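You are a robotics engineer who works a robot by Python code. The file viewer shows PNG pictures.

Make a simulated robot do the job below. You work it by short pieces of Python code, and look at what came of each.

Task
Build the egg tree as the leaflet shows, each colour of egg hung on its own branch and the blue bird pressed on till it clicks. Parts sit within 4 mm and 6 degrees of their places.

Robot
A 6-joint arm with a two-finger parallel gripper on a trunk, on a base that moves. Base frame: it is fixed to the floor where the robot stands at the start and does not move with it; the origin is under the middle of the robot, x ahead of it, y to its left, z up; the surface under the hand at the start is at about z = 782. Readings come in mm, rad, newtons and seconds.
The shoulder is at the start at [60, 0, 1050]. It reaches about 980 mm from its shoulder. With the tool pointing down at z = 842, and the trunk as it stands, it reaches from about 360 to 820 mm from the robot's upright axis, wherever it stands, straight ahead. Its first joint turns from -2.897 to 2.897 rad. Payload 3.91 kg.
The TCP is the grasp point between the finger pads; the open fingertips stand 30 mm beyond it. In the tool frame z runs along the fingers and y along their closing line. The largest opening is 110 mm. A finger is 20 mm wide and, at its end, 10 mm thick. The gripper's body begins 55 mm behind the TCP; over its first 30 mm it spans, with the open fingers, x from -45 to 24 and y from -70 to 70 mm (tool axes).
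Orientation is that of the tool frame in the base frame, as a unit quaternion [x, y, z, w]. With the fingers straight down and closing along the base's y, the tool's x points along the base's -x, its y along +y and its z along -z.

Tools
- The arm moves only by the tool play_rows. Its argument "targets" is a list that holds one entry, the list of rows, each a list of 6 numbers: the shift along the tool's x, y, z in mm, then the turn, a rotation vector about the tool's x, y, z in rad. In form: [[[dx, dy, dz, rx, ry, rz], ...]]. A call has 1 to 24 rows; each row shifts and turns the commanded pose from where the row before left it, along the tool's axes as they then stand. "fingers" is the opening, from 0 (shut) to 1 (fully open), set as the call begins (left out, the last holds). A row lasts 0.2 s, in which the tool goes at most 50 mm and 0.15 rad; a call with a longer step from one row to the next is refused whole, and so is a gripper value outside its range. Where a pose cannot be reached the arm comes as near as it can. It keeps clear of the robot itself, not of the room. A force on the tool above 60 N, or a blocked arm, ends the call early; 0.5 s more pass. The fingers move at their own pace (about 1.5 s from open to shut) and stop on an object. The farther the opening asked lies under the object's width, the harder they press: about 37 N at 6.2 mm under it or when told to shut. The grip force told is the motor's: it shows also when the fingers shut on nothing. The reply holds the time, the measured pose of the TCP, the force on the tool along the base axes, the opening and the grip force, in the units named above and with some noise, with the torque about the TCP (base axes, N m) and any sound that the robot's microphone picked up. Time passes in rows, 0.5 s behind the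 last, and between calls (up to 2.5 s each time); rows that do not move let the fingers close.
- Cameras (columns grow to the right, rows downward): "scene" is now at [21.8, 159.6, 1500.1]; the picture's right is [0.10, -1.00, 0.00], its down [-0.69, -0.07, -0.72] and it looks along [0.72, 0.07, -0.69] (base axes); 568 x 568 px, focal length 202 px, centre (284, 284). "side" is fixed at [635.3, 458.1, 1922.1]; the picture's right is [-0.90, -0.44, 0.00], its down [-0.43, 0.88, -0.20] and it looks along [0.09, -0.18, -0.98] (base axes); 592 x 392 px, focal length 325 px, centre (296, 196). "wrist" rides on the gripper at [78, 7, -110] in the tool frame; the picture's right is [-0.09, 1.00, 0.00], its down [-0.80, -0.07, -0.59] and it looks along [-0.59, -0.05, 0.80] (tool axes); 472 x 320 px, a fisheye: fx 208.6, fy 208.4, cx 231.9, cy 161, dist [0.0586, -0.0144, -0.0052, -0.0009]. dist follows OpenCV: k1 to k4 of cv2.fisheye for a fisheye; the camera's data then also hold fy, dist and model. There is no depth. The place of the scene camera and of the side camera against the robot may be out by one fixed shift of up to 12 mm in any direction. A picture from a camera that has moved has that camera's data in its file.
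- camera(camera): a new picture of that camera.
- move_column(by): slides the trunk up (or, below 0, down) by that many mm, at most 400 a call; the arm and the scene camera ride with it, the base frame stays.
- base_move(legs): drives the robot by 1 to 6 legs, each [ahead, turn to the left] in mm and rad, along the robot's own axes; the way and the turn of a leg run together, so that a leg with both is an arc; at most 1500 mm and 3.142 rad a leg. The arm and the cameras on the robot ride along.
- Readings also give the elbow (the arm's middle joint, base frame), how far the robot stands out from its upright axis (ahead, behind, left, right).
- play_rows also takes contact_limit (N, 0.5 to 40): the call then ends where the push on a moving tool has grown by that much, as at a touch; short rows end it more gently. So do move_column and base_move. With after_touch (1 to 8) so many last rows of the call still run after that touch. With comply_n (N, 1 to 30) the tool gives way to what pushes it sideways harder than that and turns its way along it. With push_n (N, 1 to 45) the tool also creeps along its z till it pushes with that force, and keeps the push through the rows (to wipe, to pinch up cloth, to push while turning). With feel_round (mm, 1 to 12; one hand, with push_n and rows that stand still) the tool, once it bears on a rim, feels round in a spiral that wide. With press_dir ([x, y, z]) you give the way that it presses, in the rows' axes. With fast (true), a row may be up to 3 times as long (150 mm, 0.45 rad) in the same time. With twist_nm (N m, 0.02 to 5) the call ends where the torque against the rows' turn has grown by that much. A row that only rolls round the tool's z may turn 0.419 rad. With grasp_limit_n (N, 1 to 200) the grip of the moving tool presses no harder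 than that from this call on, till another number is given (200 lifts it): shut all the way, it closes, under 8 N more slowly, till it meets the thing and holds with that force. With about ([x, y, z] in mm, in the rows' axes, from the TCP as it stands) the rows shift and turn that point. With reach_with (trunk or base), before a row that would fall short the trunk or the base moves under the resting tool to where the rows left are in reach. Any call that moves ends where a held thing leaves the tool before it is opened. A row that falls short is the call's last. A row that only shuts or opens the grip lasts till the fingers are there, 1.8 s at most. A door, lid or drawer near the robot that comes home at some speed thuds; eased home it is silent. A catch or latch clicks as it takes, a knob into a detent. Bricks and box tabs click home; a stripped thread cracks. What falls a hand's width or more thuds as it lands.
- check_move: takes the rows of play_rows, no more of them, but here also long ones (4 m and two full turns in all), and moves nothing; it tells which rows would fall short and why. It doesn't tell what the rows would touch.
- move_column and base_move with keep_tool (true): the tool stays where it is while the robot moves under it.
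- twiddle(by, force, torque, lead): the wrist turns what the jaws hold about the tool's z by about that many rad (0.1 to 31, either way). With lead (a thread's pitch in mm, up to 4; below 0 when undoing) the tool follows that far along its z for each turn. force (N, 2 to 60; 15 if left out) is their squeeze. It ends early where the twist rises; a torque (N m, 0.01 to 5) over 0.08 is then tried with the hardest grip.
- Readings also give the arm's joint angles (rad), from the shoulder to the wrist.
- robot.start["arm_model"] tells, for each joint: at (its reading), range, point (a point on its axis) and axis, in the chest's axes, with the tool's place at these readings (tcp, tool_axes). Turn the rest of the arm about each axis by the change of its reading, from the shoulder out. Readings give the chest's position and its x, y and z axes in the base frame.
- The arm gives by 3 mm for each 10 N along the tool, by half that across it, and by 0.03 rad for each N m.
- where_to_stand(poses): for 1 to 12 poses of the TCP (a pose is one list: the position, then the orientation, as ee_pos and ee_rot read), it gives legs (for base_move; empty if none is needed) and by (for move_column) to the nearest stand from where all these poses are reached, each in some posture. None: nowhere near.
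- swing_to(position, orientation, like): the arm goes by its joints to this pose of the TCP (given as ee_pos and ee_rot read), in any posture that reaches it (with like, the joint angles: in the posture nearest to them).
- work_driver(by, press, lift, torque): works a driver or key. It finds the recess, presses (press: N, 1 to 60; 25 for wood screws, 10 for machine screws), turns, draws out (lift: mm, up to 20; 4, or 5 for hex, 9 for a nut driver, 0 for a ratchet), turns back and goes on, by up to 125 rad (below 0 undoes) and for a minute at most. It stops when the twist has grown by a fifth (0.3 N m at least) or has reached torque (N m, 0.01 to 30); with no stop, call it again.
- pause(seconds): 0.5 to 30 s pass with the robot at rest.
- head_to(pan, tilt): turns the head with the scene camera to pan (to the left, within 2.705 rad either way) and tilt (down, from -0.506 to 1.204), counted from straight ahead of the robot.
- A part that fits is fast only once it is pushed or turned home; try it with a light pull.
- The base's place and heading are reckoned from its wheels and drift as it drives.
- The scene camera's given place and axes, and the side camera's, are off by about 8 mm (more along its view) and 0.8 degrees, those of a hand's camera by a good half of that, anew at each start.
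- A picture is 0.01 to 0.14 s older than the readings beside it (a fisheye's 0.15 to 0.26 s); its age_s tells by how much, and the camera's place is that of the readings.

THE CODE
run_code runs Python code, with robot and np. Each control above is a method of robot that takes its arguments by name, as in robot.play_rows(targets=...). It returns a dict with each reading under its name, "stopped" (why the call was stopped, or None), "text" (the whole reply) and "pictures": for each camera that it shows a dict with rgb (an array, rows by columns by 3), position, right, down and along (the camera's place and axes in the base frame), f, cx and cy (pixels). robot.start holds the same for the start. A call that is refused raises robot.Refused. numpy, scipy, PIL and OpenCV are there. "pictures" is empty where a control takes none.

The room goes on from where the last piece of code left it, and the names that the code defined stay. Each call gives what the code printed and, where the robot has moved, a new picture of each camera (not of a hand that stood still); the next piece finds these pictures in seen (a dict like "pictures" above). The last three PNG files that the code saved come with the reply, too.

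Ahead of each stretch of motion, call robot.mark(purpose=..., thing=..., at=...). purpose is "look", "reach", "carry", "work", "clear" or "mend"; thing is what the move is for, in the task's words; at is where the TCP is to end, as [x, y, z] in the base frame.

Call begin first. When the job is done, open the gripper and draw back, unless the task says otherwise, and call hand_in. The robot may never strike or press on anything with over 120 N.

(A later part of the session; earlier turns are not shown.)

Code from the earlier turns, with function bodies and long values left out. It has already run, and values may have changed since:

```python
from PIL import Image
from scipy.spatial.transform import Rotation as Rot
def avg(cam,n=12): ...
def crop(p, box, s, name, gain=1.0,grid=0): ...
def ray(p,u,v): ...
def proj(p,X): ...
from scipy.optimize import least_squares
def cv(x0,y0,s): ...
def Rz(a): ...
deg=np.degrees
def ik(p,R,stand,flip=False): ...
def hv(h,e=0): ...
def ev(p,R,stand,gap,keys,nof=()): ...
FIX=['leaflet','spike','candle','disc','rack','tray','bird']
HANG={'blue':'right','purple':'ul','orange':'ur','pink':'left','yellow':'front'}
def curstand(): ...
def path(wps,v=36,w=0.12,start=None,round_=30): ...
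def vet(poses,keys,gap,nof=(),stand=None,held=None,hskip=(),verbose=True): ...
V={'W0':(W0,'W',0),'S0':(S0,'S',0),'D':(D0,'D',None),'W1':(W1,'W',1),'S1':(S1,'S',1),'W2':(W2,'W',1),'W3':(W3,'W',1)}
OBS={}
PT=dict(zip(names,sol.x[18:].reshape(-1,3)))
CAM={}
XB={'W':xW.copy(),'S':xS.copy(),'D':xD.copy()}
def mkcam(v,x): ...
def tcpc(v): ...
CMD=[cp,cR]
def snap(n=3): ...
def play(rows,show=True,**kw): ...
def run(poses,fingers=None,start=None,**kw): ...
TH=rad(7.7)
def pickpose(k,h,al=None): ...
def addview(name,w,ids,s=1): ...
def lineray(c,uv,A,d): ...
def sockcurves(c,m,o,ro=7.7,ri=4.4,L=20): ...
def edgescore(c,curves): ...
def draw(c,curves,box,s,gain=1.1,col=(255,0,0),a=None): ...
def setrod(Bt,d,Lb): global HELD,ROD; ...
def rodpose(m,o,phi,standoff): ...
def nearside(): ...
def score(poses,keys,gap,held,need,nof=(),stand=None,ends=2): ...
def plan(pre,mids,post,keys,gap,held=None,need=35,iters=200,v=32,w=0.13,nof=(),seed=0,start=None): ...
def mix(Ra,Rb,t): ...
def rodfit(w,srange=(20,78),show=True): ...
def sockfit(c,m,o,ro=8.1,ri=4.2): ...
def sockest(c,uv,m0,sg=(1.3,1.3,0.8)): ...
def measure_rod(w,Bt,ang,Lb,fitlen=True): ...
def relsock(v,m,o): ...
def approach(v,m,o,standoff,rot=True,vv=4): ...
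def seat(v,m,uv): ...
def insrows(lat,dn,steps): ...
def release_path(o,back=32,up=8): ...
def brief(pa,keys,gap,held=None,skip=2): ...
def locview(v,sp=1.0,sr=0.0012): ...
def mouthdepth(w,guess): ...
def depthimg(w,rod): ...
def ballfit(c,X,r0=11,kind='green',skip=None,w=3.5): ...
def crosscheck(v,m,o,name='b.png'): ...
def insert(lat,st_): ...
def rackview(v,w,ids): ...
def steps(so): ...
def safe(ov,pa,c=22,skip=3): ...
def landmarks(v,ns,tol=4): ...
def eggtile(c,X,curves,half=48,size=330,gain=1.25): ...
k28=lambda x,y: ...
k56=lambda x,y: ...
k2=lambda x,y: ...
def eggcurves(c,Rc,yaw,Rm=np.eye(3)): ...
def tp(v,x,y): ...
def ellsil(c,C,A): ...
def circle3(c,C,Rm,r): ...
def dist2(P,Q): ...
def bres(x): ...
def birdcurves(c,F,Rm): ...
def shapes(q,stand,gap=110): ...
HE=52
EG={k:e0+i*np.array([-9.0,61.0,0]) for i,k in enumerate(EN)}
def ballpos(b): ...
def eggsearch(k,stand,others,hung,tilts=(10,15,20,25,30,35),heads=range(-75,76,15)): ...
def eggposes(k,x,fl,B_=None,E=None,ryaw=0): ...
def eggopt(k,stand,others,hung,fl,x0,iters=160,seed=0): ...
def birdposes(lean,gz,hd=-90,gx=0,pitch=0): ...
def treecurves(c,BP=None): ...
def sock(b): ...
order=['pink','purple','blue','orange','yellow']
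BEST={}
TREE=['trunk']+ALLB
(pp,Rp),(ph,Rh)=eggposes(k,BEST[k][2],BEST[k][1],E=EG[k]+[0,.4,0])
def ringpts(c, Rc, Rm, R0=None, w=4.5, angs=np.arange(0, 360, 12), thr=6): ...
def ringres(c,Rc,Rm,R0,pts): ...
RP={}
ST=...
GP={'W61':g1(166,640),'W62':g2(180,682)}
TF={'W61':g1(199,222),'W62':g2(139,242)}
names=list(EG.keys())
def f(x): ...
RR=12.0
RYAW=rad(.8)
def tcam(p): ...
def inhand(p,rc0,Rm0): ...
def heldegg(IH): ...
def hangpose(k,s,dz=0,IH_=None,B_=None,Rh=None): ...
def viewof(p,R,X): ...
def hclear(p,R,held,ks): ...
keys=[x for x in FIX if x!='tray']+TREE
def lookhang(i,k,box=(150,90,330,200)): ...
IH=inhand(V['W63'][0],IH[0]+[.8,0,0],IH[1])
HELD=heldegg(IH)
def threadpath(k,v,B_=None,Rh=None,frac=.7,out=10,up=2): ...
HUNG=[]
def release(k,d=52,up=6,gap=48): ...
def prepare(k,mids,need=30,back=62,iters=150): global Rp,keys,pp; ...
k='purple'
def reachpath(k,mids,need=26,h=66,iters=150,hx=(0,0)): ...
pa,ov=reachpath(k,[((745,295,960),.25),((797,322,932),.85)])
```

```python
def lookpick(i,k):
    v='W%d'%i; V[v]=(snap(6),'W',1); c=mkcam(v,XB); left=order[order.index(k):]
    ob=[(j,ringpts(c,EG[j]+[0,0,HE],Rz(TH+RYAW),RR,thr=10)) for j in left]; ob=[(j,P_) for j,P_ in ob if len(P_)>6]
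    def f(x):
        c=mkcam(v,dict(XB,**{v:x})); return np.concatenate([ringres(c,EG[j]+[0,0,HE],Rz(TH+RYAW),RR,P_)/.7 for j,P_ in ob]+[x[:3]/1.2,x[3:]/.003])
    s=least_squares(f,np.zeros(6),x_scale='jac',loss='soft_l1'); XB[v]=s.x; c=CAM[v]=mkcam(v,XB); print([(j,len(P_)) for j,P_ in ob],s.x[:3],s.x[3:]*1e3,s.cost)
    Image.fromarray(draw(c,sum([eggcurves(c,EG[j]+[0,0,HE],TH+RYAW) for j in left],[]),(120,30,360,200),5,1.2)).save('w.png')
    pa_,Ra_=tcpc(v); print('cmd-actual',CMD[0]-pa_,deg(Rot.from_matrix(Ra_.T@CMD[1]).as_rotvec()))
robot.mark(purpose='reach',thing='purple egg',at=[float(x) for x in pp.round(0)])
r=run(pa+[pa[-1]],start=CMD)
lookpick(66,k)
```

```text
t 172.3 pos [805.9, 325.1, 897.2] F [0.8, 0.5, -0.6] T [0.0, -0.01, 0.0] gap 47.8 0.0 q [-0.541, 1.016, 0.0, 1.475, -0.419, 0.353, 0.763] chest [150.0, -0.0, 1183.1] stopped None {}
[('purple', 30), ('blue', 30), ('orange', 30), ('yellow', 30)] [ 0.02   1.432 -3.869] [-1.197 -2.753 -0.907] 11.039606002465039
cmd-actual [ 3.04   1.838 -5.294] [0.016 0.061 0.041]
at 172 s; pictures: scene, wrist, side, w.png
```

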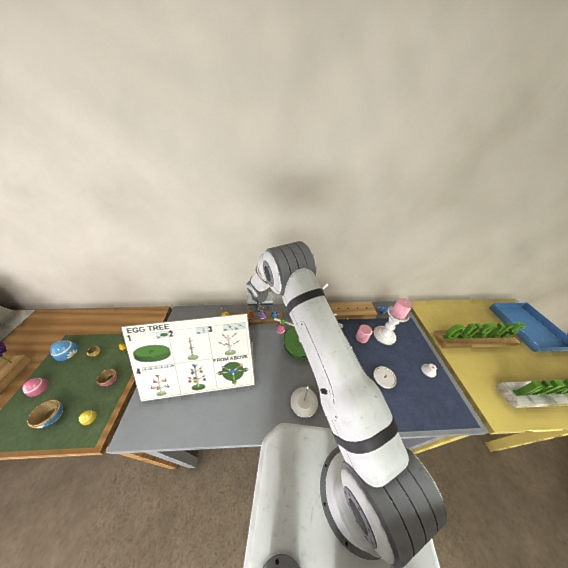

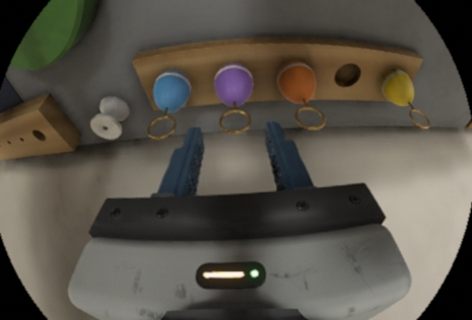

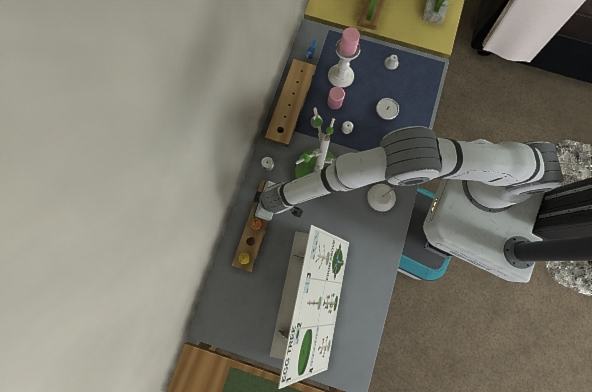

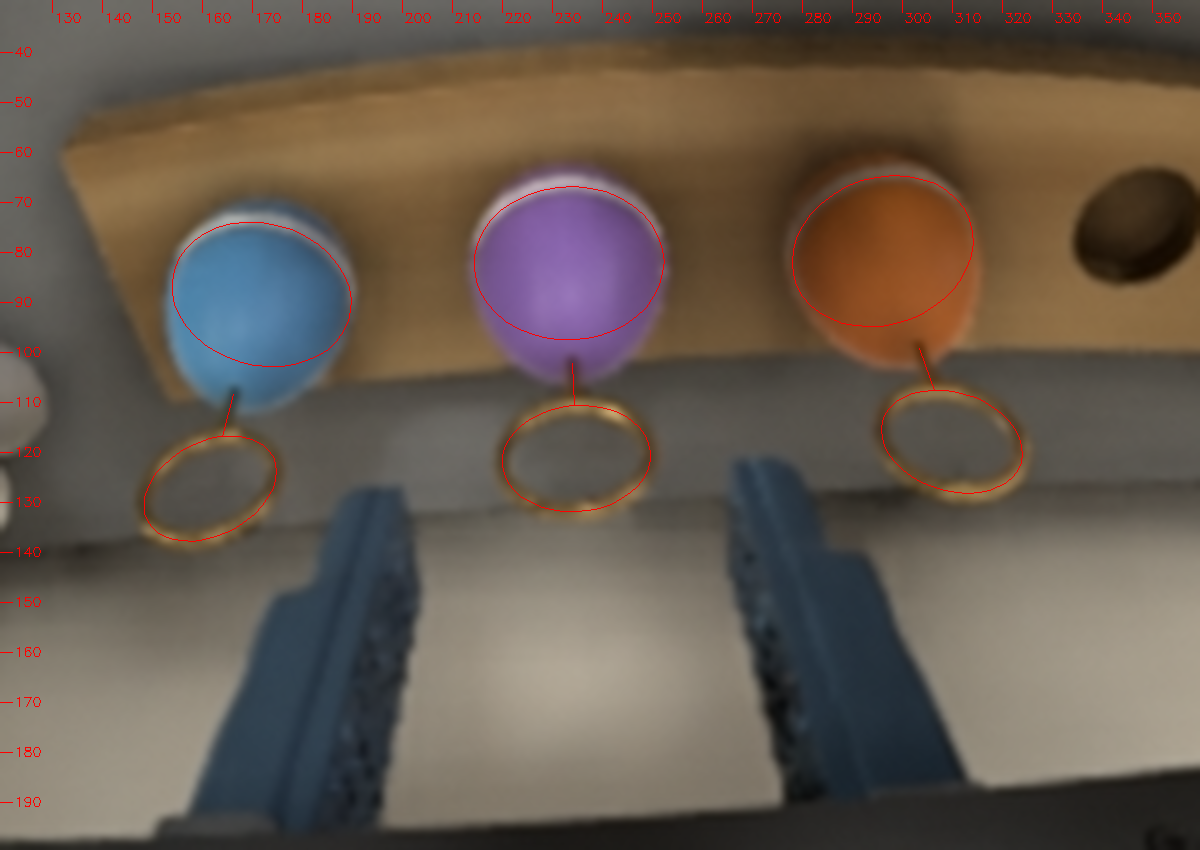

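```python
f3=cv(120,30,5)
ST.update({('W66','blue'):f3(235,390),('W66','purple'):f3(572,358),('W66','orange'):f3(919,343)}); TF['W66']=f3(60,153)
XB['W66']=np.zeros(6); landmarks('W66',['gob','tbase','h1']); GP['W66']=OBS['gob']['W66'][0]
for v in('W63','W64'): GP[v]=OBS['gob'][v][0]
for v,js in (('W66',order[1:]),('W64',['blue']),('W65',['blue','purple'])):
    for j in js:
        P_=ringpts(mkcam(v,XB),EG[j]+[0,0,HE],Rz(TH+RYAW),RR,w=3.5,thr=12)
        if len(P_)>6: RP[v,j]=P_
vs=['W61','W62','W64','W65','W66']
def f(x):
    cm={v:mkcam(v,dict(XB,**{v:x[14+6*i:20+6*i],'W':XB['W']+x[-6:]})) for i,v in enumerate(vs)}
    E=lambda j,z:np.array([x[0],x[1],z])+names.index(j)*x[2]*hv(TH+np.pi/2+x[3])
    r=[(x[14:-6].reshape(-1,6)/[1,1,1,.003,.003,.003]).ravel(),x[-6:]/[.3,.5,.5,.0015,.0015,.0015],(x[8:11]-PT['gob'])/.7]
    for (v,j),P_ in RP.items():
        if (v,j)!=('W62','pink'): r.append(ringres(cm[v],E(j,x[4]),Rz(TH+x[7]),x[5],P_)/.6)
    for (v,j),u_ in ST.items(): r.append((proj(cm[v],E(j,x[6]))-u_)/.5)
    for v in cm:
        if v in GP: r.append((proj(cm[v],x[8:11])-GP[v])/.4)
        if v in TF: r.append((proj(cm[v],x[11:14])-TF[v])/.7)
    return np.concatenate(r)
s=least_squares(f,np.r_[821.2,267,61.6,0,858,12,834,0,PT['gob'],PT['trF'],np.zeros(6*len(vs)+6)],x_scale='jac',loss='soft_l1')
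sd=np.sqrt(np.diag(np.linalg.inv(s.jac.T@s.jac))); print(s.cost,len(s.fun),s.x[:14],sd[:8]); print(s.x[14:].reshape(-1,6)*[1,1,1,1e3,1e3,1e3]); XE2=s.x.copy()
```

```text
W66 gob [102.3 128.3] [ 2.43 -0.54] 
W66 tbase [ 36.1 135.2] [ 2.41 -0.45] 
54.607879061532245 489 [822.96  265.842  62.117   0.012 857.28   11.905 833.148   0.013 868.77
 174.917 816.144 794.725 225.123 791.655] [0.812 0.689 0.308 0.002 0.791 0.069 0.885 0.006]
[[-0.378 -0.313  0.684 -2.167  0.741  1.029]
 [-0.484 -0.852  0.939  0.702  0.166  1.837]
 [-0.146 -0.305 -0.054  0.911  0.537 -0.586]
 [-0.307  0.896 -0.188 -1.392 -0.634 -0.291]
 [ 0.254  1.054 -2.757 -0.816 -2.78  -1.19 ]
 [-0.092  0.038  0.018 -0.607 -0.318  0.143]]
at 172 s; pictures: none, as the robot has not moved
```

```python
for j in names: EG[j]=np.array([XE2[0],XE2[1],XE2[4]-HE])+names.index(j)*XE2[2]*hv(TH+np.pi/2+XE2[3])
for i,v in enumerate(vs): XB[v]=XE2[14+6*i:20+6*i]; CAM[v]=mkcam(v,XB)
(pp,Rp),_=eggposes(k,BEST[k][2],BEST[k][1])
off=CMD[0]-tcpc('W66')[0]; print(off)
pa=path([(pp+.55*off,Rp)],v=15,start=CMD)
r=run(pa,start=CMD)
lookpick(67,k); pa_,Ra_=tcpc('W67'); print('egg in tool',Ra_.T@(EG[k]-pa_))
```

```text
[ 2.365  1.542 -4.33 ]
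t 174.0 pos [807.7, 326.0, 828.6] F [0.1, -0.3, 0.8] T [0.03, -0.01, -0.02] gap 47.8 0.0 q [-0.541, 1.157, 0.0, 1.401, -0.51, 0.291, 0.859] chest [149.8, -0.1, 1183.1] stopped None {}
[('purple', 8), ('blue', 9), ('orange', 9), ('yellow', 29)] [-0.034 -1.649  0.428] [ 0.72  -0.897 -1.121] 5.325921981613403
cmd-actual [ 0.786  1.34  -0.379] [ 0.118 -0.022  0.056]
egg in tool [ 2.204  0.495 22.467]
at 174 s; pictures: scene, wrist, side, w.png
```

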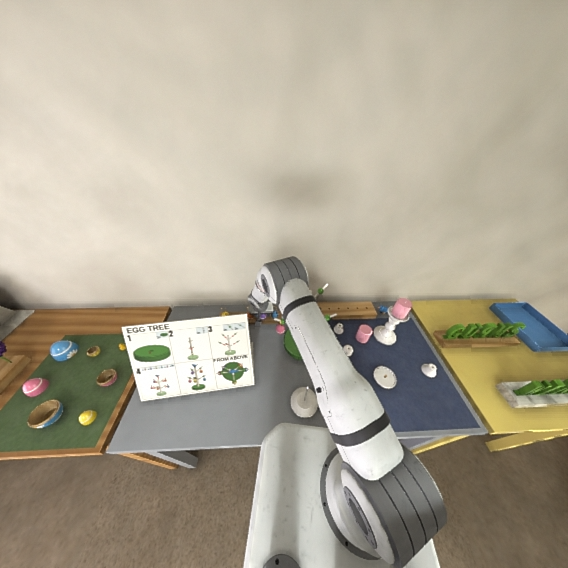

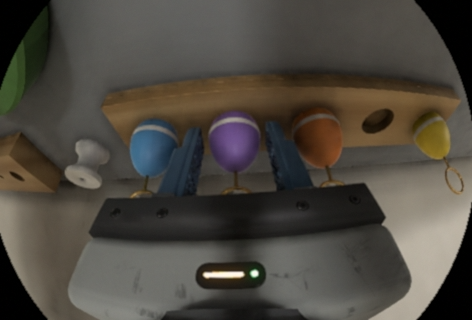

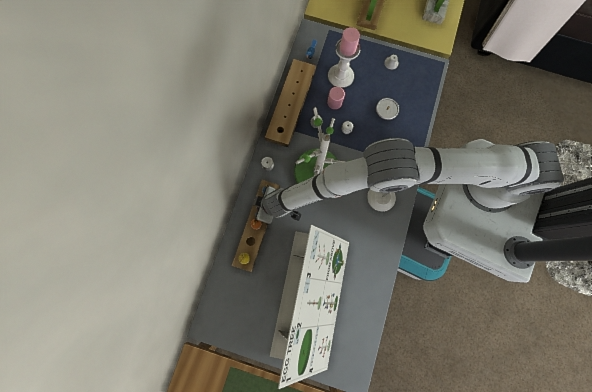

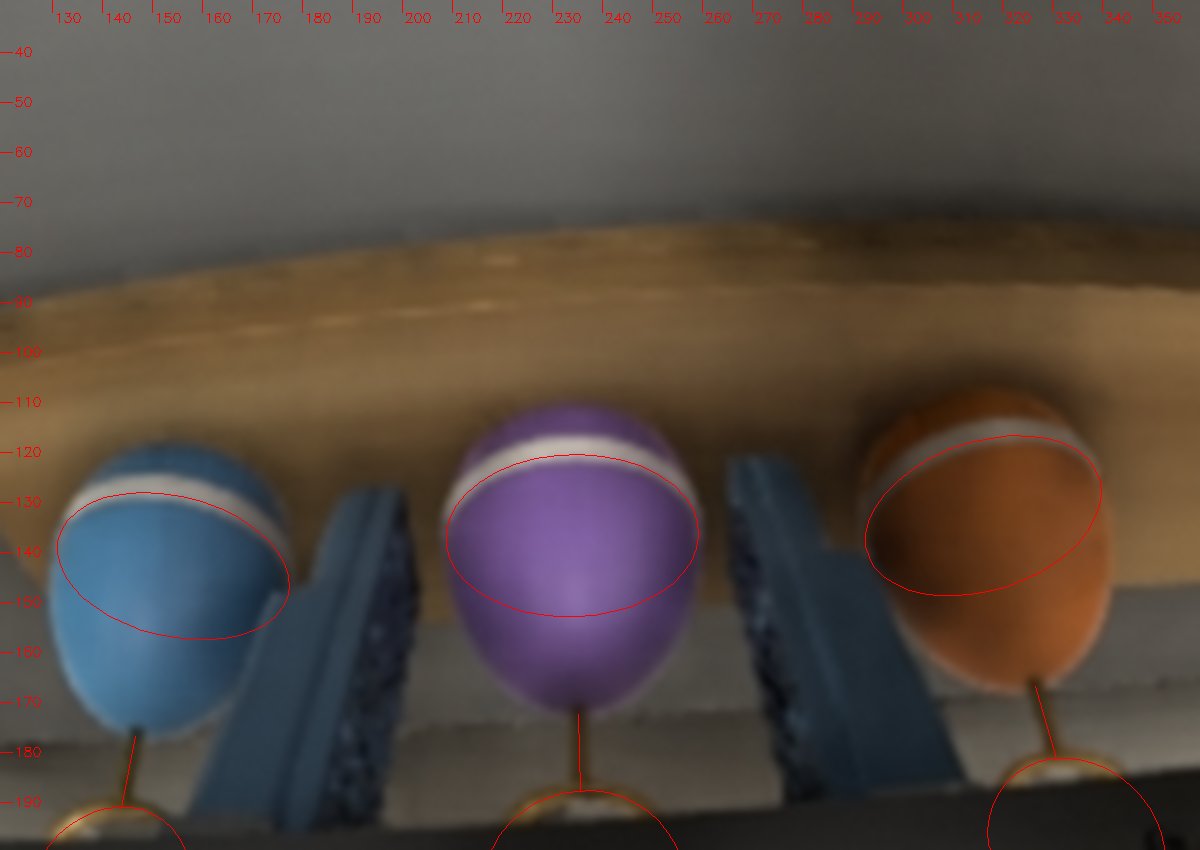

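```python
def grip(k,v):
    global IH,HELD
    pa_,Ra_=tcpc(v); rc0=Ra_.T@(EG[k]+[0,0,HE]-pa_); Rm0=Ra_.T@Rz(TH+RYAW); print('ring before',rc0)
    r=play([[0,0,0,0,0,0]],fingers=0,grasp_limit_n=8)
    p=snap(5); IH=(rc0,Rm0)
    try: IH=inhand(p,rc0,Rm0)
    except Exception as e: print('inhand failed',e)
    HELD=heldegg(IH); c=tcam(p); Image.fromarray(draw(c,eggcurves(c,IH[0],0,IH[1]),(150,90,330,200),7,1.3)).save('w.png')
    b=HANG[k]; ks=[x for x in FIX if x!='tray']+TREE+['H'+HANG[j] for j in HUNG]
    for s_,dz in((12,0),(61,0),(62,20),(66,44),(70,60)):
        p_,R_=hangpose(k,s_,dz); print(s_,dz,p_.round(0),viewof(p_,R_,[ballpos(b),ballpos(b)+37.3*sock(b)[1],sock(b)[0]]).round(0).tolist(),ev(p_,R_,curstand(),36,ks),hclear(p_,R_,HELD,TREE),ik(p_,R_,curstand()).round(2))
grip(k,'W67')
```

```text
ring before [-15.817  -0.017 -26.308]
t 175.4 pos [808.4, 327.6, 829.0] F [0.3, -0.1, 0.2] T [0.03, -0.01, -0.02] gap 35.9 8.8 q [-0.541, 1.157, 0.0, 1.401, -0.506, 0.295, 0.855] chest [149.9, -0.0, 1183.0] stopped None {'mean force': [0.12, 0.09, -0.14]}
inhand n 9 cost 0.8 shift [-0.  -0.5 -0. ] [ 0.6  0.1 -0.1] ring [-15.9   0.  -26.3]
12 0 [ 733.  198. 1044.] [[237.0, 207.0], [235.0, 202.0], [237.0, 209.0]] (8.9, 'Bul/rail', 0.95) (2.0, 'Bul') [-0.41  0.69  1.62 -0.14  0.95  2.55]
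61 0 [ 753.  236. 1067.] [[238.0, 210.0], [237.0, 208.0], [238.0, 211.0]] (26.3, 'Bul/fr2', 1.07) (18.0, 'Bul') [-0.45  0.73  1.47 -0.13  1.07  2.57]
62 20 [ 754.  237. 1087.] [[237.0, 192.0], [236.0, 186.0], [237.0, 195.0]] (24.1, 'Bul/fr', 1.11) (10.9, 'Bul') [-0.45  0.71  1.45 -0.13  1.11  2.56]
66 44 [ 755.  240. 1113.] [[236.0, 174.0], [235.0, 165.0], [236.0, 179.0]] (23.5, 'Bul/fr', 1.16) (13.3, 'Bul') [-0.45  0.68  1.42 -0.12  1.16  2.56]
70 60 [ 757.  243. 1131.] [[235.0, 164.0], [234.0, 153.0], [236.0, 170.0]] (31.5, 'Bul/fr', 1.21) (23.3, 'Bul') [-0.46  0.67  1.39 -0.12  1.21  2.56]
at 175 s; pictures: scene, wrist, side, w.png
```

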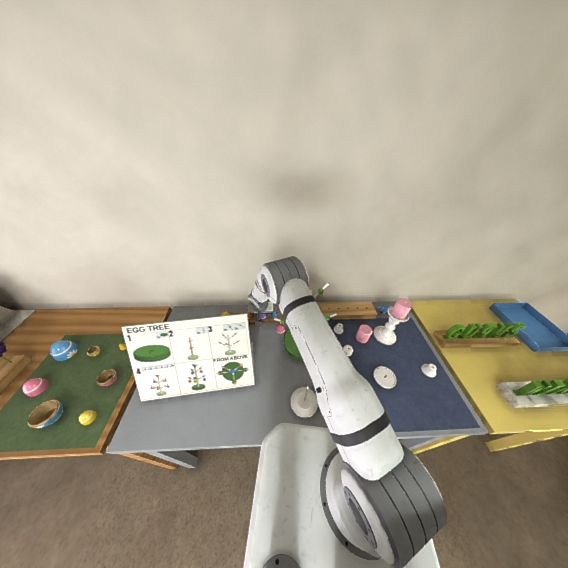

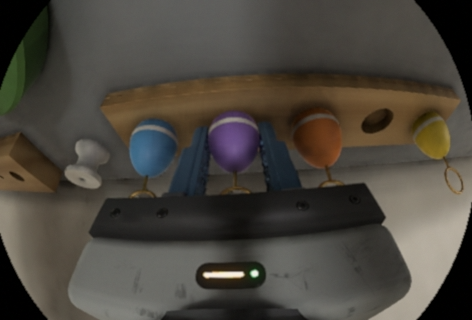

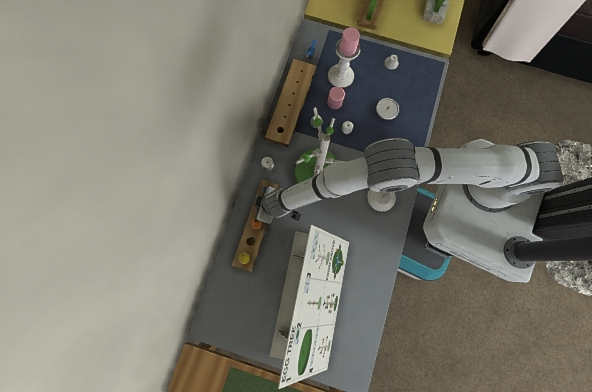

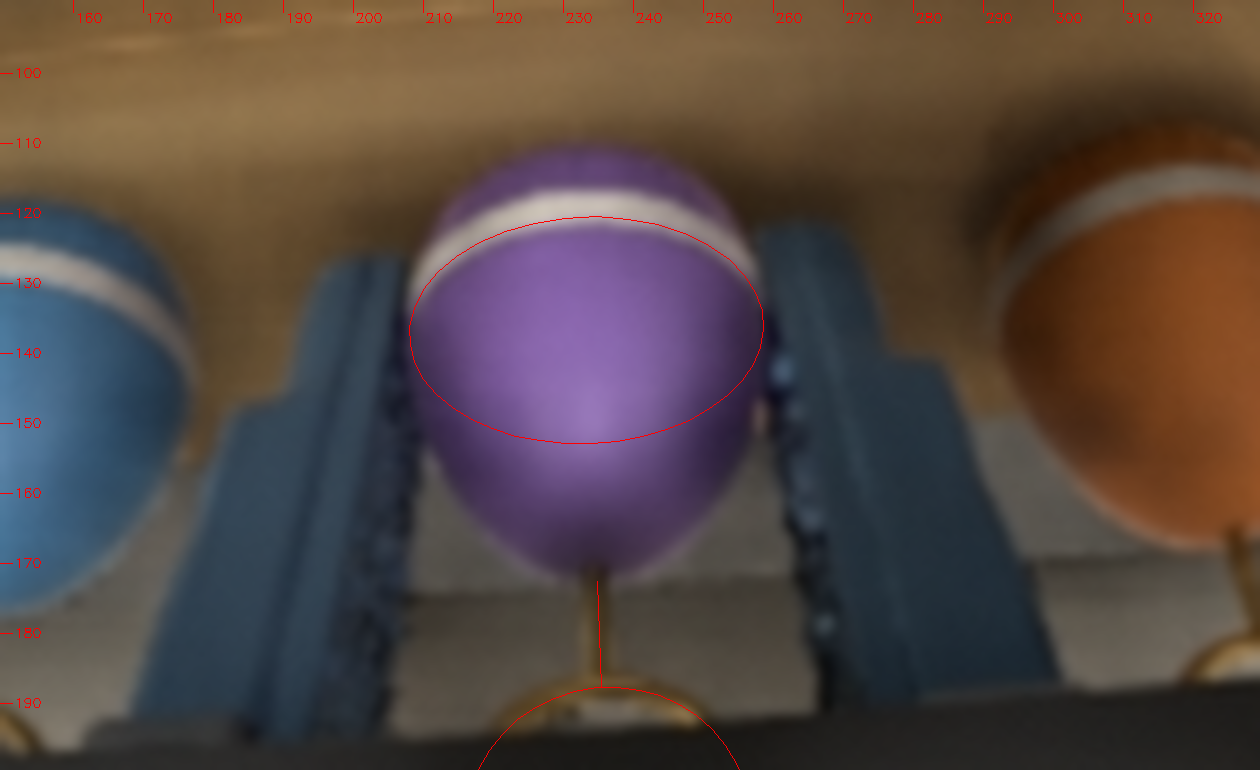

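```python
def carrypath(k,sv,mids,need=30,lift=85,iters=200,w=.15,v=28):
    global keys
    pv,Rh=hangpose(k,*sv); p0,R0=CMD[0].copy(),CMD[1].copy()
    keys=[x for x in FIX if x!='tray']+TREE+['H'+HANG[j] for j in HUNG]
    pa=plan([(p0+[0,0,22],R0),(p0+[0,0,lift],R0)],[(p,mix(R0,Rh,t) if np.isscalar(t) else t) for p,t in mids],[(pv,Rh)],keys,36,held=HELD,need=need,v=v,w=w,iters=iters)
    pa=[(p0+[0,0,3],R0)]+pa
    ov=brief(pa,keys+['e'+j for j in order[order.index(k)+1:]],36,held=HELD)
    for x in ov: print(*x)
    return pa,ov
pa,ov=carrypath(k,(65,28),[((803,315,1010),.35),((778,278,1095),.85)])
```

```text
plan score 84.1 199
n 20 max dq 0.14 min lim 0.44 clear [(13.6, 'eblue/fr2'), (19.6, 'eblue/fr'), (24.8, 'Bul/fr')] held [(29.9, 'eblue'), (30.4, 'eblue')]
0 [809. 328. 830.] [-0.54  1.16  1.4  -0.51  0.3   0.86] 0.01 0.9 (12.6, 'eorange/fl2') (24.0, 'eblue')
1 [809. 328. 841.] [-0.54  1.13  1.41 -0.5   0.31  0.85] 0.02 0.92 (13.5, 'eorange/fl2') (25.3, 'eblue')
2 [809. 328. 869.] [-0.54  1.08  1.44 -0.46  0.33  0.81] 0.06 0.98 (13.6, 'eblue/fr2') (29.9, 'eblue')
3 [809. 327. 895.] [-0.54  1.03  1.46 -0.43  0.37  0.8 ] 0.05 1.03 (19.6, 'eblue/fr') (30.4, 'eblue')
4 [808. 325. 920.] [-0.55  0.98  1.47 -0.42  0.41  0.86] 0.06 1.08 (30.5, 'eblue/fr') (38.7, 'eblue')
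5 [806. 323. 942.] [-0.55  0.95  1.47 -0.42  0.47  0.97] 0.11 1.09 (29.8, 'leaflet/cam') (51.3, 'eblue')
6 [804. 320. 962.] [-0.56  0.91  1.46 -0.41  0.55  1.11] 0.14 1.1 (32.1, 'leaflet/cam') (65.5, 'eblue')
7 [802. 317. 983.] [-0.56  0.89  1.45 -0.4   0.62  1.24] 0.13 1.11 (45.0, 'leaflet/cam') (82.1, 'eblue')
8 [ 800.  314. 1002.] [-0.56  0.86  1.43 -0.38  0.7   1.36] 0.12 1.13 (45.9, 'Bul/rail') (98.5, 'eblue')
9 [ 798.  311. 1016.] [-0.56  0.85  1.41 -0.36  0.76  1.48] 0.12 1.15 (41.4, 'Bul/rail') (106.0, 'Bul')
10 [ 795.  309. 1028.] [-0.56  0.84  1.39 -0.33  0.83  1.6 ] 0.12 1.17 (34.7, 'Bul/rail') (98.6, 'Bul')
11 [ 792.  307. 1036.] [-0.56  0.83  1.37 -0.31  0.88  1.72] 0.12 1.12 (32.1, 'Bul/rail') (92.9, 'Bul')
12 [ 790.  305. 1044.] [-0.55  0.83  1.35 -0.28  0.94  1.84] 0.12 1.07 (36.4, 'Bul/rail') (88.1, 'Bul')
13 [ 787.  303. 1052.] [-0.55  0.83  1.33 -0.25  0.99  1.96] 0.12 1.02 (45.7, 'Bul/rail') (84.3, 'Bul')
14 [ 784.  301. 1060.] [-0.54  0.82  1.32 -0.22  1.03  2.07] 0.12 0.93 (56.5, 'Bul/rail') (81.6, 'Bul')
15 [ 781.  298. 1068.] [-0.53  0.81  1.3  -0.19  1.07  2.19] 0.12 0.81 (61.5, 'wall/rail') (79.6, 'Bul')
16 [ 776.  290. 1076.] [-0.52  0.79  1.32 -0.16  1.1   2.31] 0.11 0.69 (64.1, 'wall/rail') (69.4, 'Bul')
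17 [ 769.  274. 1084.] [-0.5   0.76  1.35 -0.14  1.12  2.41] 0.11 0.59 (57.7, 'Bul/fr') (51.0, 'Bul')
18 [ 760.  252. 1093.] [-0.47  0.72  1.41 -0.13  1.13  2.52] 0.1 0.48 (36.0, 'Bul/fr') (26.0, 'Bul')
19 [ 755.  239. 1097.] [-0.45  0.7   1.44 -0.12  1.13  2.56] 0.05 0.44 (24.8, 'Bul/fr') (12.6, 'Bul')
at 175 s; pictures: none, as the robot has not moved
```

```python
robot.mark(purpose='carry',thing='purple egg',at=[float(x) for x in hangpose(k,12)[0].round(0)])
r=run(pa+[pa[-1]],start=CMD)
lookhang(68,k)
crop(CAM['W68'],(200,155,275,200),16,'w2.png',1.4,grid=5)
```

```text
t 180.0 pos [754.8, 239.2, 1097.7] F [0.6, 0.3, -0.7] T [0.0, 0.0, 0.0] gap 35.9 8.3 q [-0.454, 0.696, 0.0, 1.436, -0.126, 1.134, 2.564] chest [149.9, -0.0, 1183.0] stopped None {}
W68 gob [300.2  44.2] [-0.1  -0.48] 
W68 v3 [300.6 146.2] [ 0.08 -0.4 ] 
W68 h1 [336.3 112. ] [-0.19 -0.26] 
W68 h3 [348.4 137.6] [-0.26 -0.22] 
W68 tbase [327.   95.3] [ 0.23 -0.33] 
W68 corr [-0.009  0.278  0.125] [-1.091  0.399 -0.175] cost 1.2
cmd-actual [ 0.891  0.592 -1.299] [-0.036  0.273  0.189]
at 180 s; pictures: scene, wrist, side, w.png, sd.png, w2.png
```

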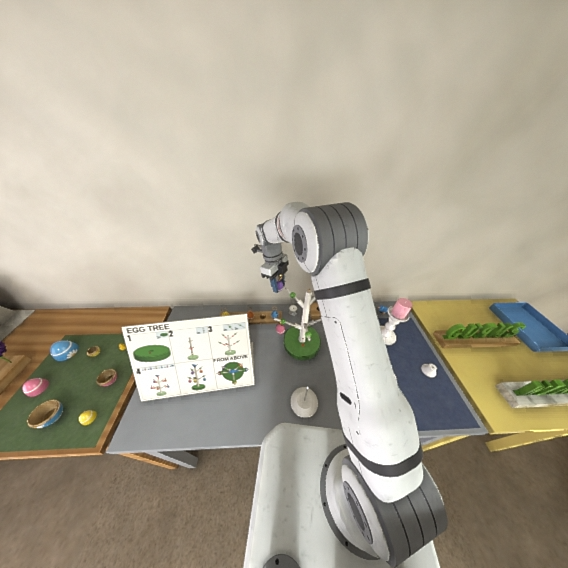

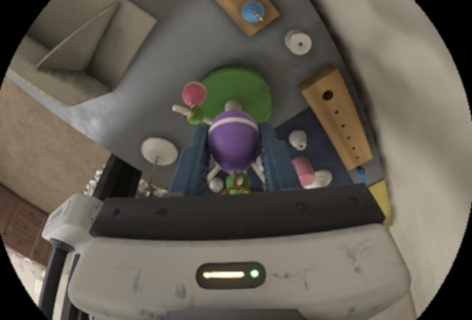

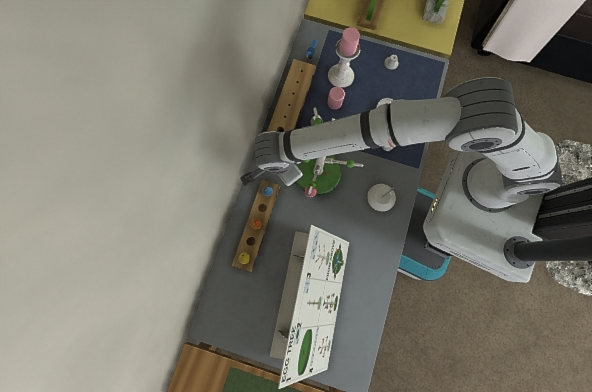

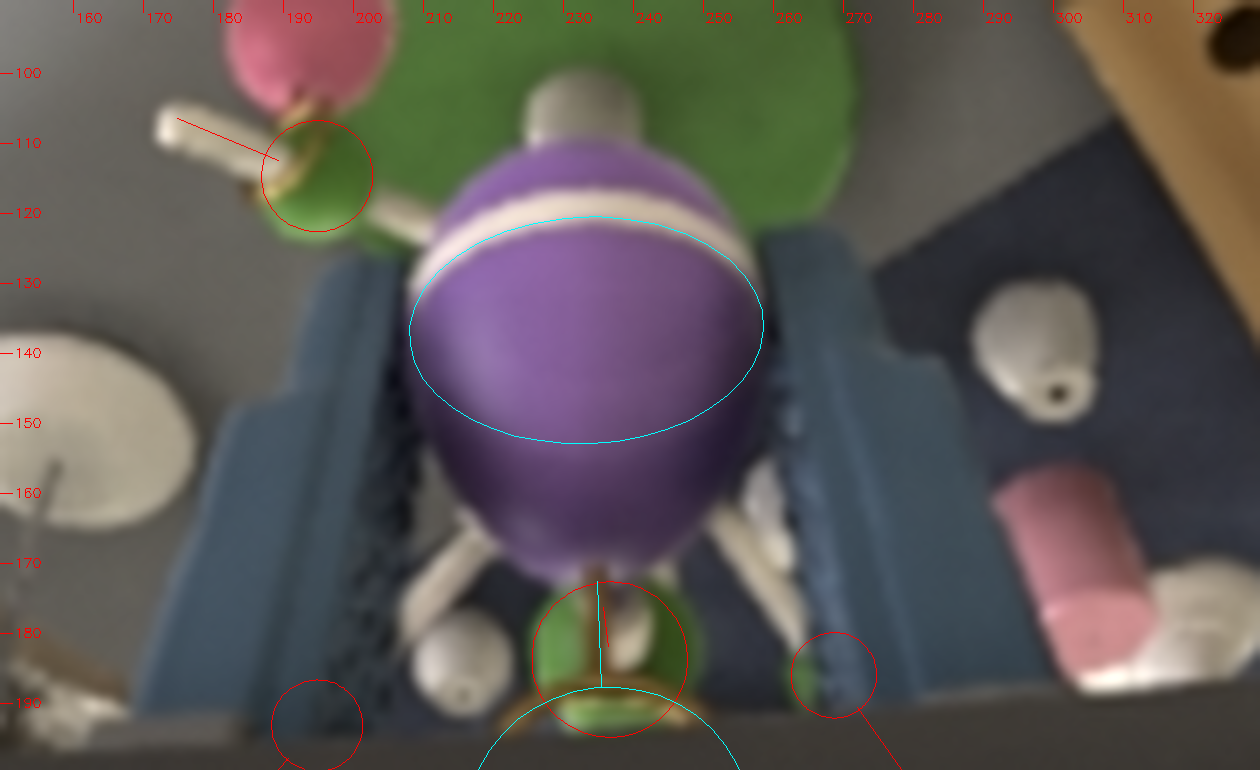

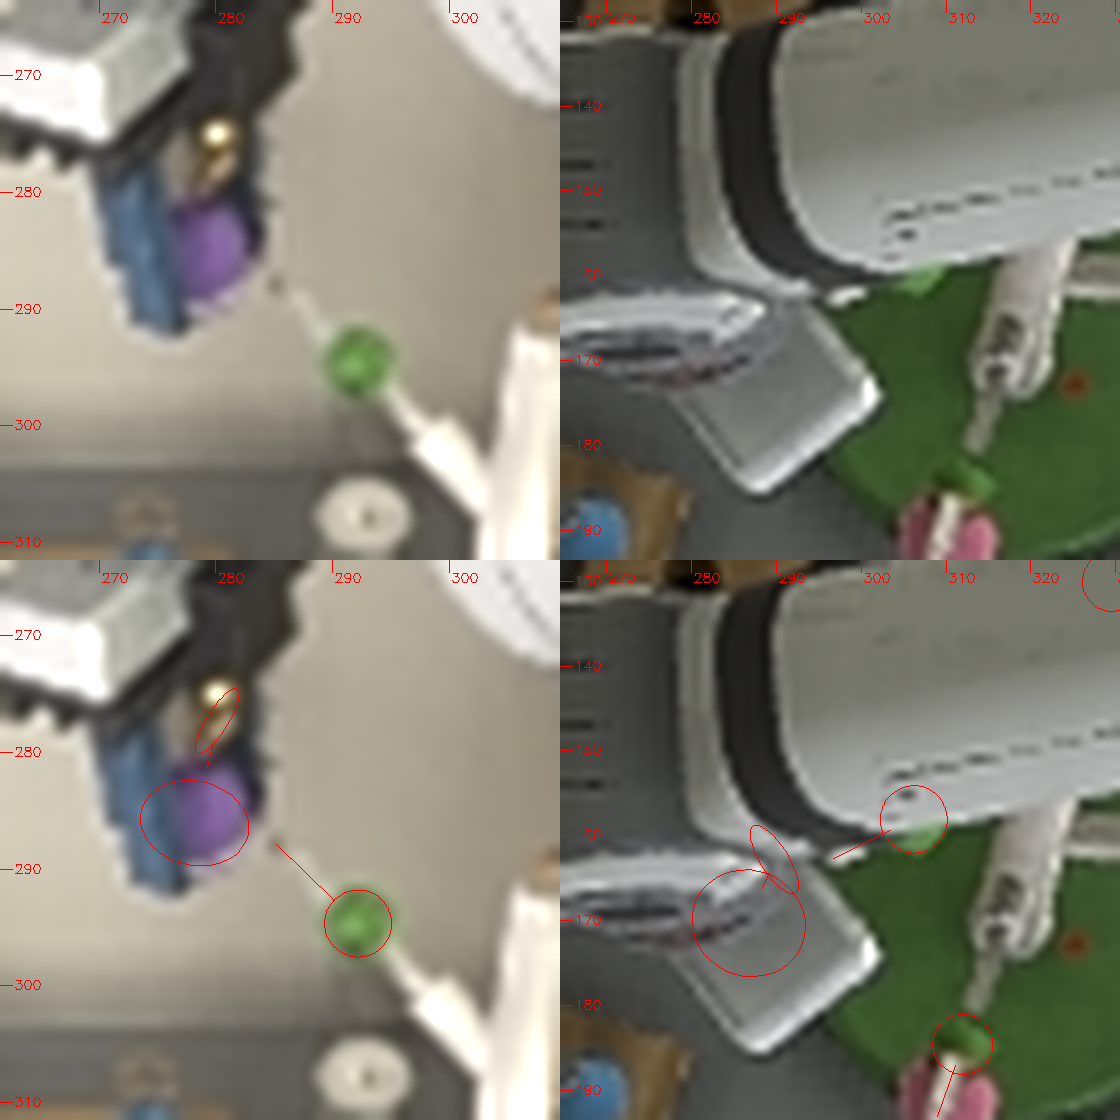

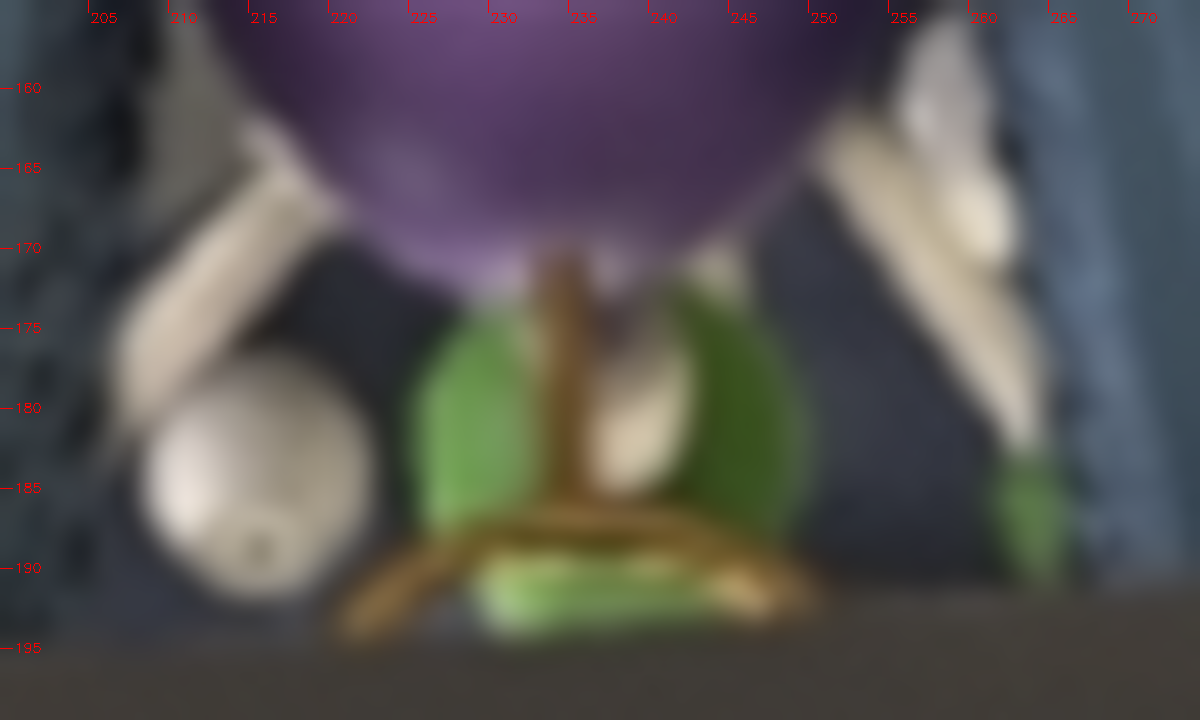

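```python
def shiftto(v,X,uv): o_,d_=ray(CAM[v],*uv); return o_+d_*((X-o_)@d_)
B_=shiftto('W68',ballpos('ul'),(237.6,182.2)); print(B_-ballpos('ul'))
pa=threadpath(k,'W68',B_=B_,out=10.3,up=2.4)
r=run(pa+[pa[-1]],start=CMD,contact_limit=2.5)
lookhang(69,k)
```

```text
[ 1.4    0.197 -1.069]
18 hand (4.7, 'Bul/rail') held [11.7, 11.8, 12.6, 14.1, 16.2, 18.5, 17.0, 14.6, 11.5, 8.8, 6.5, 4.6, 4.4, 4.1, 3.8, 3.6, 2.7, 1.9] lim 0.43 dq 0.02
t 184.0 pos [733.1, 198.5, 1037.9] F [0.6, -0.3, 0.2] T [-0.03, 0.0, 0.01] gap 35.9 8.8 q [-0.405, 0.7, 0.0, 1.618, -0.148, 0.946, 2.548] chest [149.9, -0.1, 1183.0] stopped None {}
W69 gob [313.5  26. ] [0.03 0.66] 
W69 v3 [310.5 149.2] [-0.  -0.5] 
W69 h1 [352.3 109.6] [-0.54  0.22] 
W69 h3 [363.7 139.3] [-0.63 -0.03] 
W69 tbase [342.9  89.6] [0.   0.21] 
W69 corr [-0.67   0.011 -1.267] [-0.929  1.396 -0.791] cost 3.9
cmd-actual [ 0.527 -0.562 -0.989] [-0.008  0.267  0.274]
at 184 s; pictures: scene, wrist, side, w.png, sd.png
```

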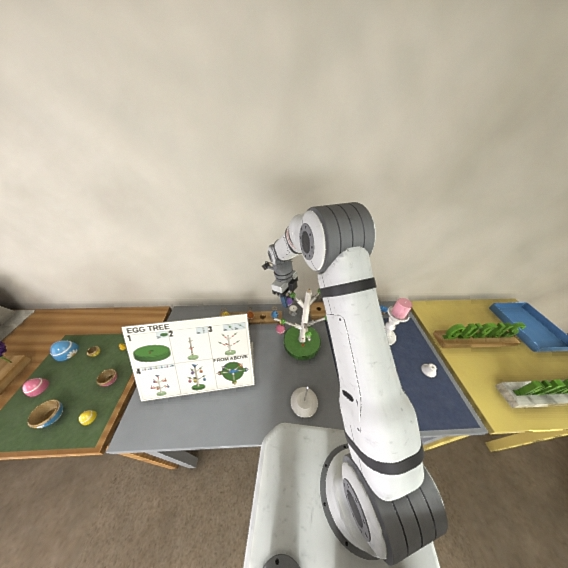

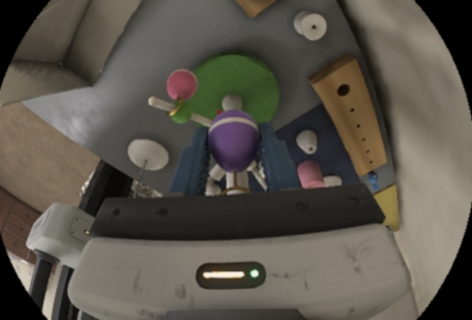

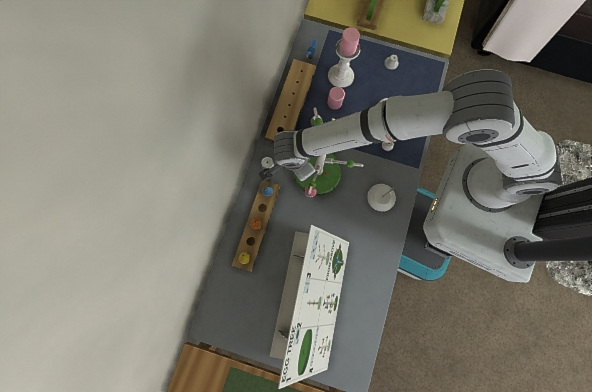

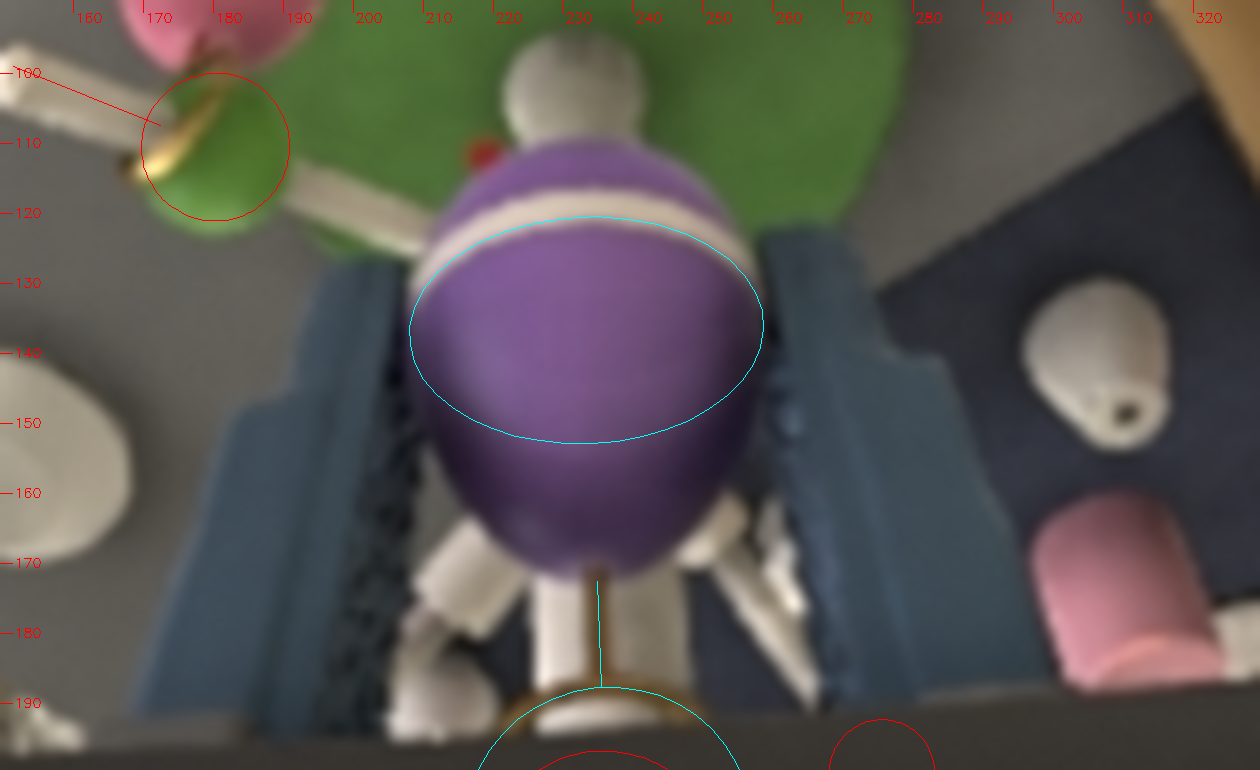

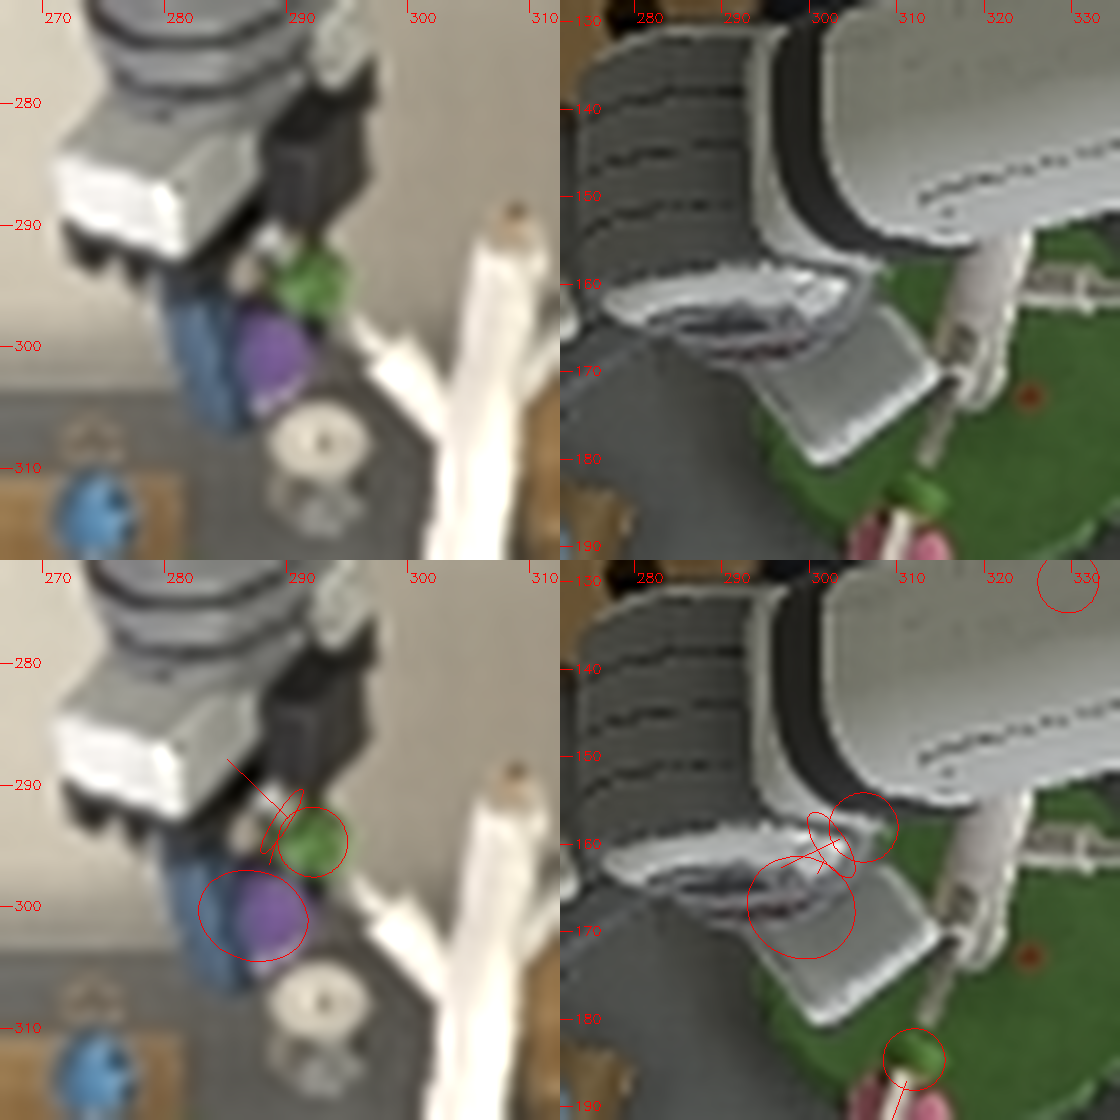

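```python
r=release(k,d=56,up=0); HUNG.append(k)
crop(avg('wrist',2),(150,70,330,200),6,'w.png',1.3); crop(avg('scene',4),(255,270,325,340),12,'s.png')
def prepare(k,iters=150):
    global pp,Rp,keys
    i=order.index(k); BEST[k]=eggopt(k,curstand(),order[i+1:],order[:i],BEST[k][1],BEST[k][2],iters=iters); print(BEST[k])
    (pp,Rp),(ph,Rh)=eggposes(k,BEST[k][2],BEST[k][1]); print(pp,ik(pp,Rp,curstand()),ph,ik(ph,Rh,curstand()))
    keys=FIX+TREE+['H'+HANG[j] for j in HUNG]+['e'+j for j in order[i+1:]]
k='blue'; prepare(k)
```

```text
[(7.3, 'Bul/rail'), (14.2, 'Bul/rail'), (20.8, 'Bul/fr2'), (25.3, 'Bul/fr2'), (31.6, 'Bul/fr2'), (35.1, 'Bul/fr2')]
t 186.5 pos [754.6, 242.6, 1065.2] F [-0.3, 0.1, 0.9] T [0.01, -0.01, 0.0] gap 48.1 0.1 q [-0.457, 0.738, 0.0, 1.456, -0.134, 1.066, 2.58] chest [150.0, 0.1, 1183.0] stopped None {}
(np.float64(24.8), 180, array([-60.6,  31.5,   0.1,   4.2,  -4.2,   0.2]), ((32.2, '_pick/fore', 0.81), (29.5, '_hang/fl2', 0.37), 7.3, 28.0))
[816.558 274.378 827.475] [-0.586  1.259  1.216 -0.803  0.811  2.12 ] [699.764  14.024 941.926] [ 0.108  0.683  2.214  2.016  0.368 -2.821]
at 186 s; pictures: scene, wrist, side, w.png, s.png
```

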